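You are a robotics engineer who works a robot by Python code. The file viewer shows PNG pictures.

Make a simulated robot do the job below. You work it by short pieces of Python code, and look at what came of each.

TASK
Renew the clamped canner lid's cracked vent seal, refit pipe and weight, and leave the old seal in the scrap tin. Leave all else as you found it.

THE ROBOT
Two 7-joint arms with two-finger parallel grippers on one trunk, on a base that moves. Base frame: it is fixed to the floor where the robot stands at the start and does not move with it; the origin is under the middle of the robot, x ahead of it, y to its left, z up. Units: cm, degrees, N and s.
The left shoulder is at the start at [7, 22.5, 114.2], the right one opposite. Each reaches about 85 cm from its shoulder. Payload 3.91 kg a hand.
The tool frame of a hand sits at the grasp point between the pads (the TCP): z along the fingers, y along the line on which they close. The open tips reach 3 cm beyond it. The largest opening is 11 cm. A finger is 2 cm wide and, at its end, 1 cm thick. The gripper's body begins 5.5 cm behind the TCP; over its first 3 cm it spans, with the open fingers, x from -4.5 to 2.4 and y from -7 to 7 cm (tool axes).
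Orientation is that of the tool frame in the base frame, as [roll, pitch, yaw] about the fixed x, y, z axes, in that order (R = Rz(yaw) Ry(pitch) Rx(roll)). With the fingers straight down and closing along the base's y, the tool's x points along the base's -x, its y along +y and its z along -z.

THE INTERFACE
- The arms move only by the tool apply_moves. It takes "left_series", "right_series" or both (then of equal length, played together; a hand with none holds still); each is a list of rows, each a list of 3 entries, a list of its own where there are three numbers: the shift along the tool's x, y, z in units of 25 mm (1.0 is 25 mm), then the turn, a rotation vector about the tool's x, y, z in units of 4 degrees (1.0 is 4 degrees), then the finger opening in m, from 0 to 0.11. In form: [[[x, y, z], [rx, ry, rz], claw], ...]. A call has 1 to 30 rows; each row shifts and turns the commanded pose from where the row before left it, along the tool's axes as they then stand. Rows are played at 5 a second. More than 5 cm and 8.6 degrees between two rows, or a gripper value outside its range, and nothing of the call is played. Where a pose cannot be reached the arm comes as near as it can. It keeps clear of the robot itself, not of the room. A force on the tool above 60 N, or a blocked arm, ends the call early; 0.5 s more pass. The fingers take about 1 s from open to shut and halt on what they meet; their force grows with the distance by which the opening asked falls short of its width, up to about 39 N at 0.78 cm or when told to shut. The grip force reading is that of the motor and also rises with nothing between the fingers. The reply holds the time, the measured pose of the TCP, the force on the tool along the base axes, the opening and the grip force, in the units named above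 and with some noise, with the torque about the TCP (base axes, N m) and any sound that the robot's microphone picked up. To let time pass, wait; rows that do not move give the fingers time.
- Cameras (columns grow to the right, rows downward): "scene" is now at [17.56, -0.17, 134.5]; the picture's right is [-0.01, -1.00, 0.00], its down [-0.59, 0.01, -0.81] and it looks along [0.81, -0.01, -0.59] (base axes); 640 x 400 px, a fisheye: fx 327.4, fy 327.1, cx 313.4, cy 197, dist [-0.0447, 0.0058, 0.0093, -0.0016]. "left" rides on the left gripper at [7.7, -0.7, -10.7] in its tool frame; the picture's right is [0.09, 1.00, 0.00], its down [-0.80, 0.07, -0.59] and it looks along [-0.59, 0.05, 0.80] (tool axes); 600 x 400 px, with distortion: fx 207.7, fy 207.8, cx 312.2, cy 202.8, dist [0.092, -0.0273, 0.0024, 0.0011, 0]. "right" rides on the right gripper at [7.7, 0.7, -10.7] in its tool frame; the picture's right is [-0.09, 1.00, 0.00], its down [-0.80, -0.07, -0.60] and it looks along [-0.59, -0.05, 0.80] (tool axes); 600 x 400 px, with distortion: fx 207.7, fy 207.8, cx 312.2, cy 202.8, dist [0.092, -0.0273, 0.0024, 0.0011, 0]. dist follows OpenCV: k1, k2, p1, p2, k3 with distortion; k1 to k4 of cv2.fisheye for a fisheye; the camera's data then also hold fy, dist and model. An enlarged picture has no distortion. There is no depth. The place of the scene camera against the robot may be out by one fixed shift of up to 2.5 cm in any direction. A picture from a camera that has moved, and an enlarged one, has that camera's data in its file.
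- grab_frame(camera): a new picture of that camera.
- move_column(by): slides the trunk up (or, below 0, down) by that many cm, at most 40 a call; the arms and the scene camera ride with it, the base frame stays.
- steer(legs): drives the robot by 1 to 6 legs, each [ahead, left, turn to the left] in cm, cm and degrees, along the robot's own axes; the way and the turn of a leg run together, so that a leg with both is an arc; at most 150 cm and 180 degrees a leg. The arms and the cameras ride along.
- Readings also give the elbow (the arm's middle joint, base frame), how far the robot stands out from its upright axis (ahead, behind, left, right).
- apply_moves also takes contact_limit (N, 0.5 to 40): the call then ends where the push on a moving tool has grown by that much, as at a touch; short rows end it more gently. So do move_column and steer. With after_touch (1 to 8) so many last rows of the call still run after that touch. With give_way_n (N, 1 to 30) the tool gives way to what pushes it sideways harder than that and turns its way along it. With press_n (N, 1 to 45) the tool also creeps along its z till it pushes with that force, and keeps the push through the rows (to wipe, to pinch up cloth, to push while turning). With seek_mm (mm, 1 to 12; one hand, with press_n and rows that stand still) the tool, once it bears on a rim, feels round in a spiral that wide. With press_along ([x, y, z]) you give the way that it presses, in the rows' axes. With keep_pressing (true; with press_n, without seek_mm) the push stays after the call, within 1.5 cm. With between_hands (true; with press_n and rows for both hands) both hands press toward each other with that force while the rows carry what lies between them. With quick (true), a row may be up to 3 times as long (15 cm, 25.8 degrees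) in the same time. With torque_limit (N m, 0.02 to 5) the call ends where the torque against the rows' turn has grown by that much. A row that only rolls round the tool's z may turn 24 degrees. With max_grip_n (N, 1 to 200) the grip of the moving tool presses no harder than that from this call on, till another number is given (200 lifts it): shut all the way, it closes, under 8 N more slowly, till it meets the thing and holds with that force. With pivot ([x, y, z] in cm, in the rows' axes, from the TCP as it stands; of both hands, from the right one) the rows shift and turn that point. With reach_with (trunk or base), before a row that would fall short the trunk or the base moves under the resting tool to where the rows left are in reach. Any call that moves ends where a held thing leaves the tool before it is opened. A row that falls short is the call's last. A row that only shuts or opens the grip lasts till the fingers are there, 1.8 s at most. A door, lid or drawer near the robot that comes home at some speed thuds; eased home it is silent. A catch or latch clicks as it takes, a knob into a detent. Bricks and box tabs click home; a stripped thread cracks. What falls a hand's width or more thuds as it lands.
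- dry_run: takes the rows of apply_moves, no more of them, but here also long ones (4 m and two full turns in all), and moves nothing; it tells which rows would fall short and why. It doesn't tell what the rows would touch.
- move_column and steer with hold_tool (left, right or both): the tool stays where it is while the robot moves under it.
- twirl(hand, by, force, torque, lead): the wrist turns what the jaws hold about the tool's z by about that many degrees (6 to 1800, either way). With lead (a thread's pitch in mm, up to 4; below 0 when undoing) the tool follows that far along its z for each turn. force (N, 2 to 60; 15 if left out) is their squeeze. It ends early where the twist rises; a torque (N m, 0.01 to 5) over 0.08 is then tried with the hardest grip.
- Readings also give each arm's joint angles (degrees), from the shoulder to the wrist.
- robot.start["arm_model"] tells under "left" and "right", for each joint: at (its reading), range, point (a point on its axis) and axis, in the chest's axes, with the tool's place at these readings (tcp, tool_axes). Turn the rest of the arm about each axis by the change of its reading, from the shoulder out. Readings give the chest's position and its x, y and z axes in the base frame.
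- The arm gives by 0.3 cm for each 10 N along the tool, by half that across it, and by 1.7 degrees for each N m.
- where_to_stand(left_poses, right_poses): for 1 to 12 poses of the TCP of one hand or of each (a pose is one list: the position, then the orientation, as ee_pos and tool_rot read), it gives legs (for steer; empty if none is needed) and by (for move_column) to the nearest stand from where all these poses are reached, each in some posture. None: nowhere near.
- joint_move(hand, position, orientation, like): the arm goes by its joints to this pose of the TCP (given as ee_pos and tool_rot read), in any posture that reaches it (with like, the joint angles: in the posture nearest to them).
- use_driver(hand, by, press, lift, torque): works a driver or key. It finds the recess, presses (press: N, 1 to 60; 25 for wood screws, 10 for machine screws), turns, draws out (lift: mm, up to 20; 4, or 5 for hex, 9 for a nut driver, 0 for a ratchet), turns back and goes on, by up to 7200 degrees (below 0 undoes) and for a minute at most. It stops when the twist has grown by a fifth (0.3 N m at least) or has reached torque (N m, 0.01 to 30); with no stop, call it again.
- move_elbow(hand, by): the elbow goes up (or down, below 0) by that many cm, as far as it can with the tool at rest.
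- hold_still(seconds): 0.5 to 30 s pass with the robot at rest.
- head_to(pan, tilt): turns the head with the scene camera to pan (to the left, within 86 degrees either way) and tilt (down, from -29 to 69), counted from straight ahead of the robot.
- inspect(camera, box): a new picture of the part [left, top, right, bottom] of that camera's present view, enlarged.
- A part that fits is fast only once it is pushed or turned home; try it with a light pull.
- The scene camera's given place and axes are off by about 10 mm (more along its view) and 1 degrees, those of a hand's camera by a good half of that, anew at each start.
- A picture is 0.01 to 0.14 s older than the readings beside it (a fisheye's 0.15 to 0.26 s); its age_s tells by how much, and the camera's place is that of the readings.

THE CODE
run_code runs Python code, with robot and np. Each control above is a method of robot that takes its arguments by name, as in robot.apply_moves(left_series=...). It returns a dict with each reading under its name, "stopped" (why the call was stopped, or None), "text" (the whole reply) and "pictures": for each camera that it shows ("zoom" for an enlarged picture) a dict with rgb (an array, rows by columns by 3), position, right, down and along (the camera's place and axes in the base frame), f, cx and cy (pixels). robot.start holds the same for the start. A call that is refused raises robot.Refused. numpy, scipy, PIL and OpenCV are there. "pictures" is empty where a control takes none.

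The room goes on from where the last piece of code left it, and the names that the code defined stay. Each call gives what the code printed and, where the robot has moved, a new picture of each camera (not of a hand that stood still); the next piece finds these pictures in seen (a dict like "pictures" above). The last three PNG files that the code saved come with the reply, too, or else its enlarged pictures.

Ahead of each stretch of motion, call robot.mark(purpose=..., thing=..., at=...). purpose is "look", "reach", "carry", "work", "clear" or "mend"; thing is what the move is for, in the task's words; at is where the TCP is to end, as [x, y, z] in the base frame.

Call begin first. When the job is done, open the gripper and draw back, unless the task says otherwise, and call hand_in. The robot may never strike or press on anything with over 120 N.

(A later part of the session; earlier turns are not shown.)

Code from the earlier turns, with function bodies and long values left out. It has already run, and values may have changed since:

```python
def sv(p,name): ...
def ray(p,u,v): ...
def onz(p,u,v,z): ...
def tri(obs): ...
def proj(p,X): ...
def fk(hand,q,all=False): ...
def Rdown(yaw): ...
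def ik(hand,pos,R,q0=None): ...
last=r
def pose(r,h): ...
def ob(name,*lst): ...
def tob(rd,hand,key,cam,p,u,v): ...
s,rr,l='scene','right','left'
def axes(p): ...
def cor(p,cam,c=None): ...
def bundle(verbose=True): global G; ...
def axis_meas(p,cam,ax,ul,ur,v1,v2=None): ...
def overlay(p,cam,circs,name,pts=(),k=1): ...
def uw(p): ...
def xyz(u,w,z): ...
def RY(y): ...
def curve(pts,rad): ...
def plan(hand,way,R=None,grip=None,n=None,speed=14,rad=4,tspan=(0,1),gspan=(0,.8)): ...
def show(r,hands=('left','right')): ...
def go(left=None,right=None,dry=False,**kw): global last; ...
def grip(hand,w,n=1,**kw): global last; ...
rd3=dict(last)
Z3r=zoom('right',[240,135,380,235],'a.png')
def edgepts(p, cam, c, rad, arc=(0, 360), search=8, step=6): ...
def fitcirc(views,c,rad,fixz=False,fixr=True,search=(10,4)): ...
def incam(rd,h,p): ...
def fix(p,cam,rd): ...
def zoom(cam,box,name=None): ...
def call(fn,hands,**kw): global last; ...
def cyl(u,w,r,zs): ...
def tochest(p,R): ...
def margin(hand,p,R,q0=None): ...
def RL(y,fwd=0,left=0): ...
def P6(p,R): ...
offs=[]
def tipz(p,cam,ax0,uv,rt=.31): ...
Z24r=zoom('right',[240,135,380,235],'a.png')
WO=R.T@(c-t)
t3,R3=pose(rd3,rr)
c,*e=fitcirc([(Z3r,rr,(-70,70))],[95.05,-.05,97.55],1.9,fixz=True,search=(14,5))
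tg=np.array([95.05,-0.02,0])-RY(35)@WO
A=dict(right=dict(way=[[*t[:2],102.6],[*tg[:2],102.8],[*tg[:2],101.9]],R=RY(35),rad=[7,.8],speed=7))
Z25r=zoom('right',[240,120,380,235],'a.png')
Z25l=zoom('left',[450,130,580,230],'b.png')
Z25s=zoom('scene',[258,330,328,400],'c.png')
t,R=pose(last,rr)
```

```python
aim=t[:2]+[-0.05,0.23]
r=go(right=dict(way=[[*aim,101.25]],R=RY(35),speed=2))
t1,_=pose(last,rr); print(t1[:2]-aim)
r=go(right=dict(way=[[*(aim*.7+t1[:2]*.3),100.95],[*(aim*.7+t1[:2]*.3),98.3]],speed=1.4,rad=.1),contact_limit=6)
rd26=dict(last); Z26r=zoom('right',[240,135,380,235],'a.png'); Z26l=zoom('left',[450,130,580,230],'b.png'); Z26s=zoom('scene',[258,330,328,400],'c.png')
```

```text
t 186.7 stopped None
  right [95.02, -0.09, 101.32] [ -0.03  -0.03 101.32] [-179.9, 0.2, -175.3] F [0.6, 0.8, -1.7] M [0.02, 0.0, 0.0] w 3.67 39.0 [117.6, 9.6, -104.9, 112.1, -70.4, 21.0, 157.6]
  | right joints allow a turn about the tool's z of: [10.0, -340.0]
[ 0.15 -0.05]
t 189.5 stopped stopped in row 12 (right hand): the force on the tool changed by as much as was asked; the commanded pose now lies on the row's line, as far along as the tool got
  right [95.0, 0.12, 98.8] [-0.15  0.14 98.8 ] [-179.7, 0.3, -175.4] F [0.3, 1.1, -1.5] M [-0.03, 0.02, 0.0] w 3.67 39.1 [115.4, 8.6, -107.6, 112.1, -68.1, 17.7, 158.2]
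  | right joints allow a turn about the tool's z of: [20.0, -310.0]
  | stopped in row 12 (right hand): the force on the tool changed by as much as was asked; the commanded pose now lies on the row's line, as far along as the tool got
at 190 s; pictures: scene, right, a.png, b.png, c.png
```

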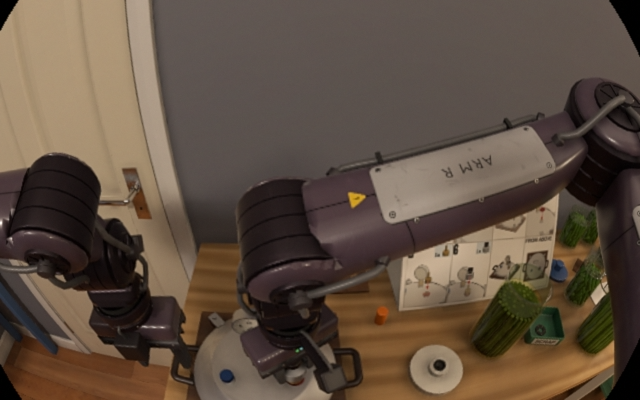

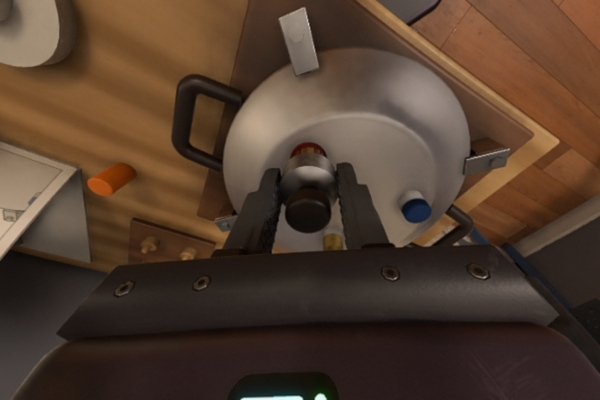

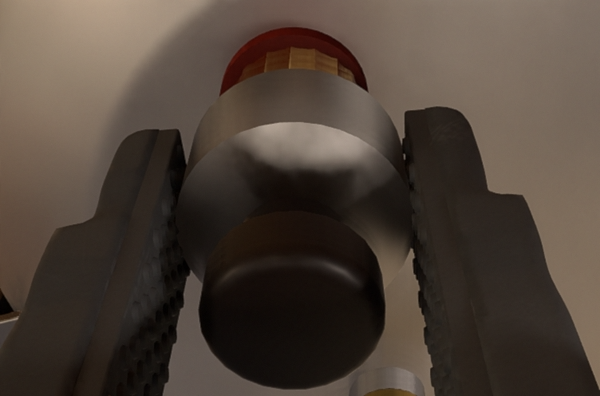

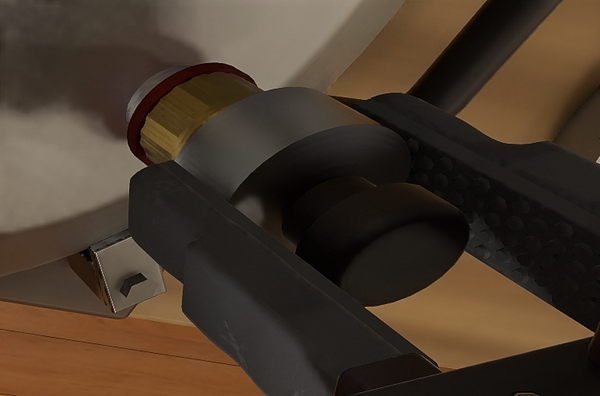

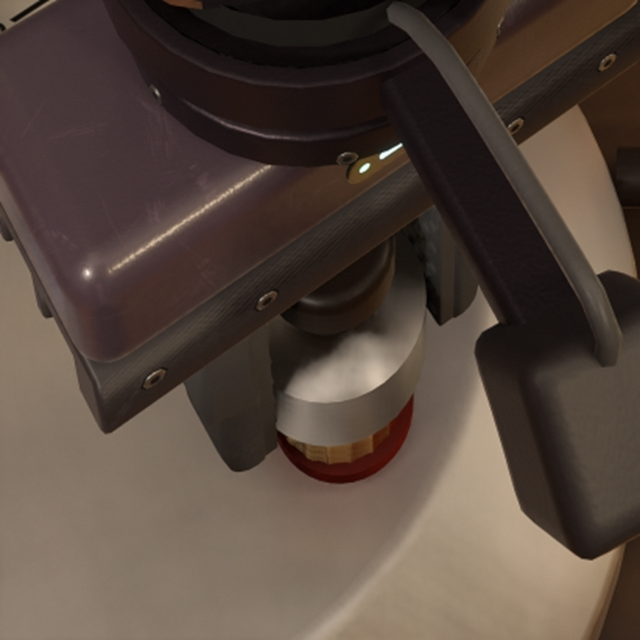

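```python
robot.mark(purpose='clear',thing='weight',at=xyz(1,-13,110).tolist())
r=grip('right',0.06); t,R=pose(last,rr)
A=dict(right=dict(way=[[*t[:2],108],xyz(1,-13,110)],R=RY(30),rad=3.5,speed=12,grip=.08,gspan=(.3,1)))
n=plan(rr,**A['right']); tx=robot.dry_run(right_series=plan(rr,n=n,**A['right']))['text']; print(tx)
if 'every row' not in tx: A['right']['way']=[[*t[:2],107],xyz(2,-10,108)]
r=go(**A)
rd27=dict(last); Z27l=zoom('left',[450,130,580,230],'b.png'); Z27s=zoom('scene',[258,330,328,400],'c.png')
u_,v_=proj(cor(fix(robot.grab_frame(camera='right')['pictures']['right'],rr,last),rr),xyz(0,0,96)); Z27r=zoom('right',[u_-55,v_-40,u_+55,v_+40],'a.png')
print(fitcirc([(Z27l,l,(-70,70)),(Z27r,rr,(-70,70)),(Z27s,s,(-70,70))],[95,0,97.5],1.9))
```

```text
t 190.4 stopped None
  right [94.85, 0.13, 98.65] [-0.29  0.07 98.65] [-179.9, -0.1, -175.3] F [0.1, -0.1, 0.9] M [-0.01, -0.02, 0.02] w 6.0 0.1 [115.3, 8.6, -107.6, 111.8, -68.1, 18.2, 157.9]
  | right joints allow a turn about the tool's z of: [20.0, -310.0]
every row is in reach
t 192.7 stopped None
  right [89.25, -12.01, 109.99] [  1.05 -13.23 109.99] [180.0, -0.1, 179.7] F [-0.2, -0.1, 0.6] M [0.01, -0.03, 0.03] w 7.98 0.0 [138.5, 33.4, -113.5, 123.9, -71.9, 35.5, 147.8]
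  | right joints allow a turn about the tool's z of: [20.0, -330.0]
(array([95.01,  0.07, 97.57]), 1.9, 59, 0.02)
at 193 s; pictures: scene, right, b.png, c.png, a.png
```

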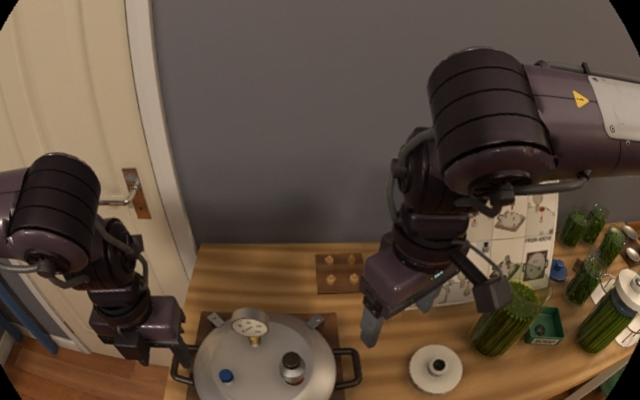

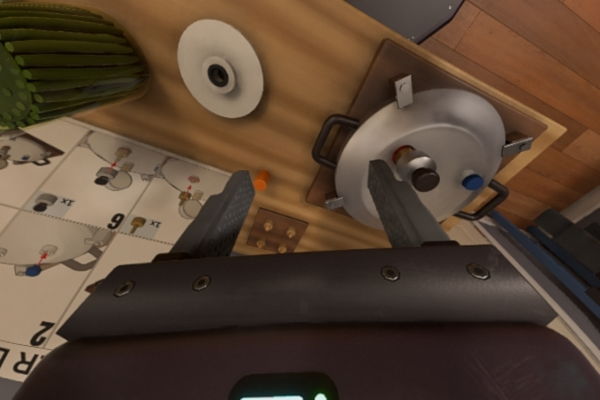

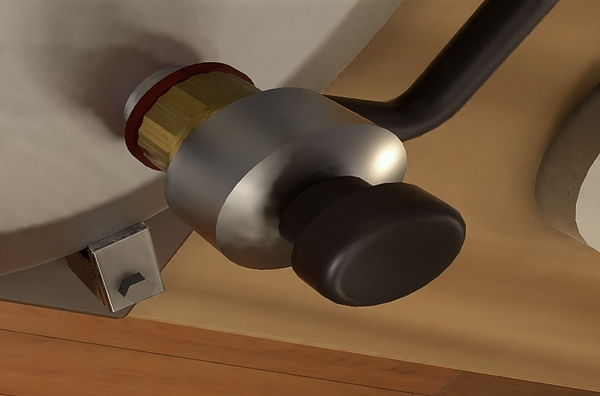

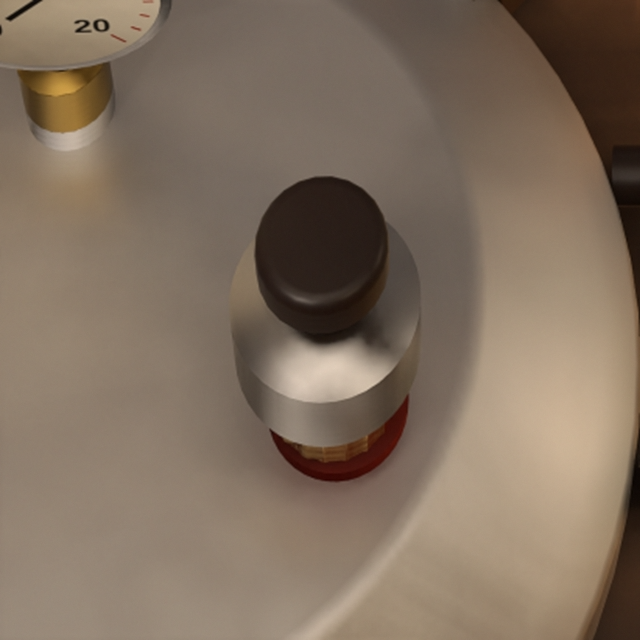

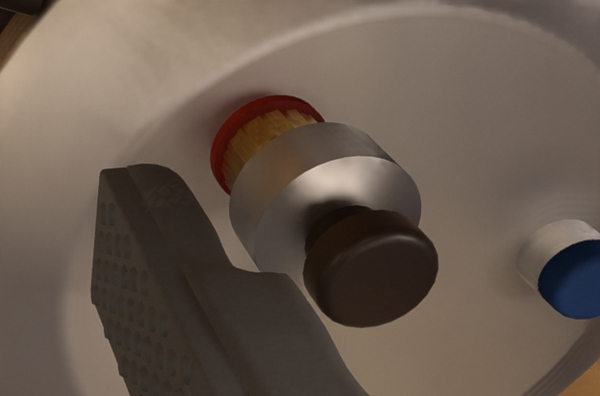

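```python
_=zoom('scene',[515,295,578,355],'a.png'); _=zoom('scene',[170,240,470,400],'b.png')
```

```text
at 193 s; pictures: a.png, b.png
```

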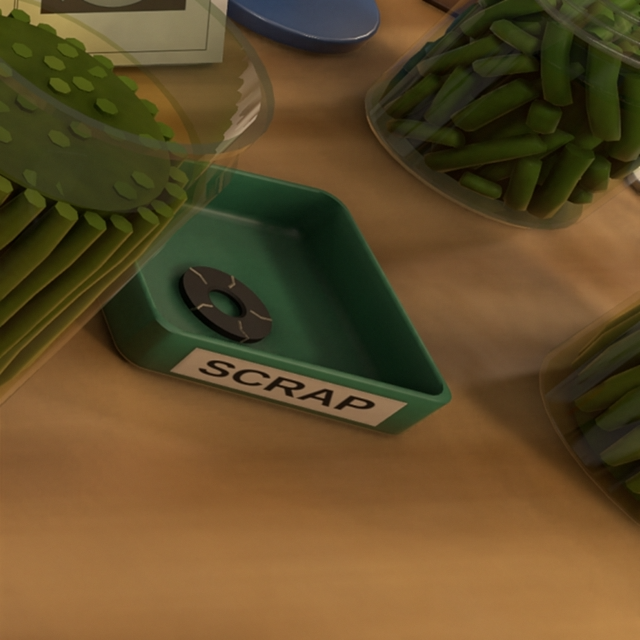

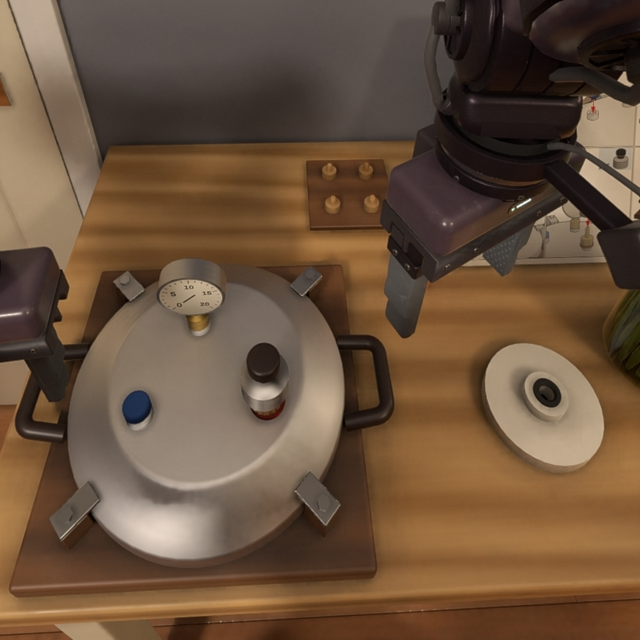

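Request:
hand_in()

```text
Handed in.
```

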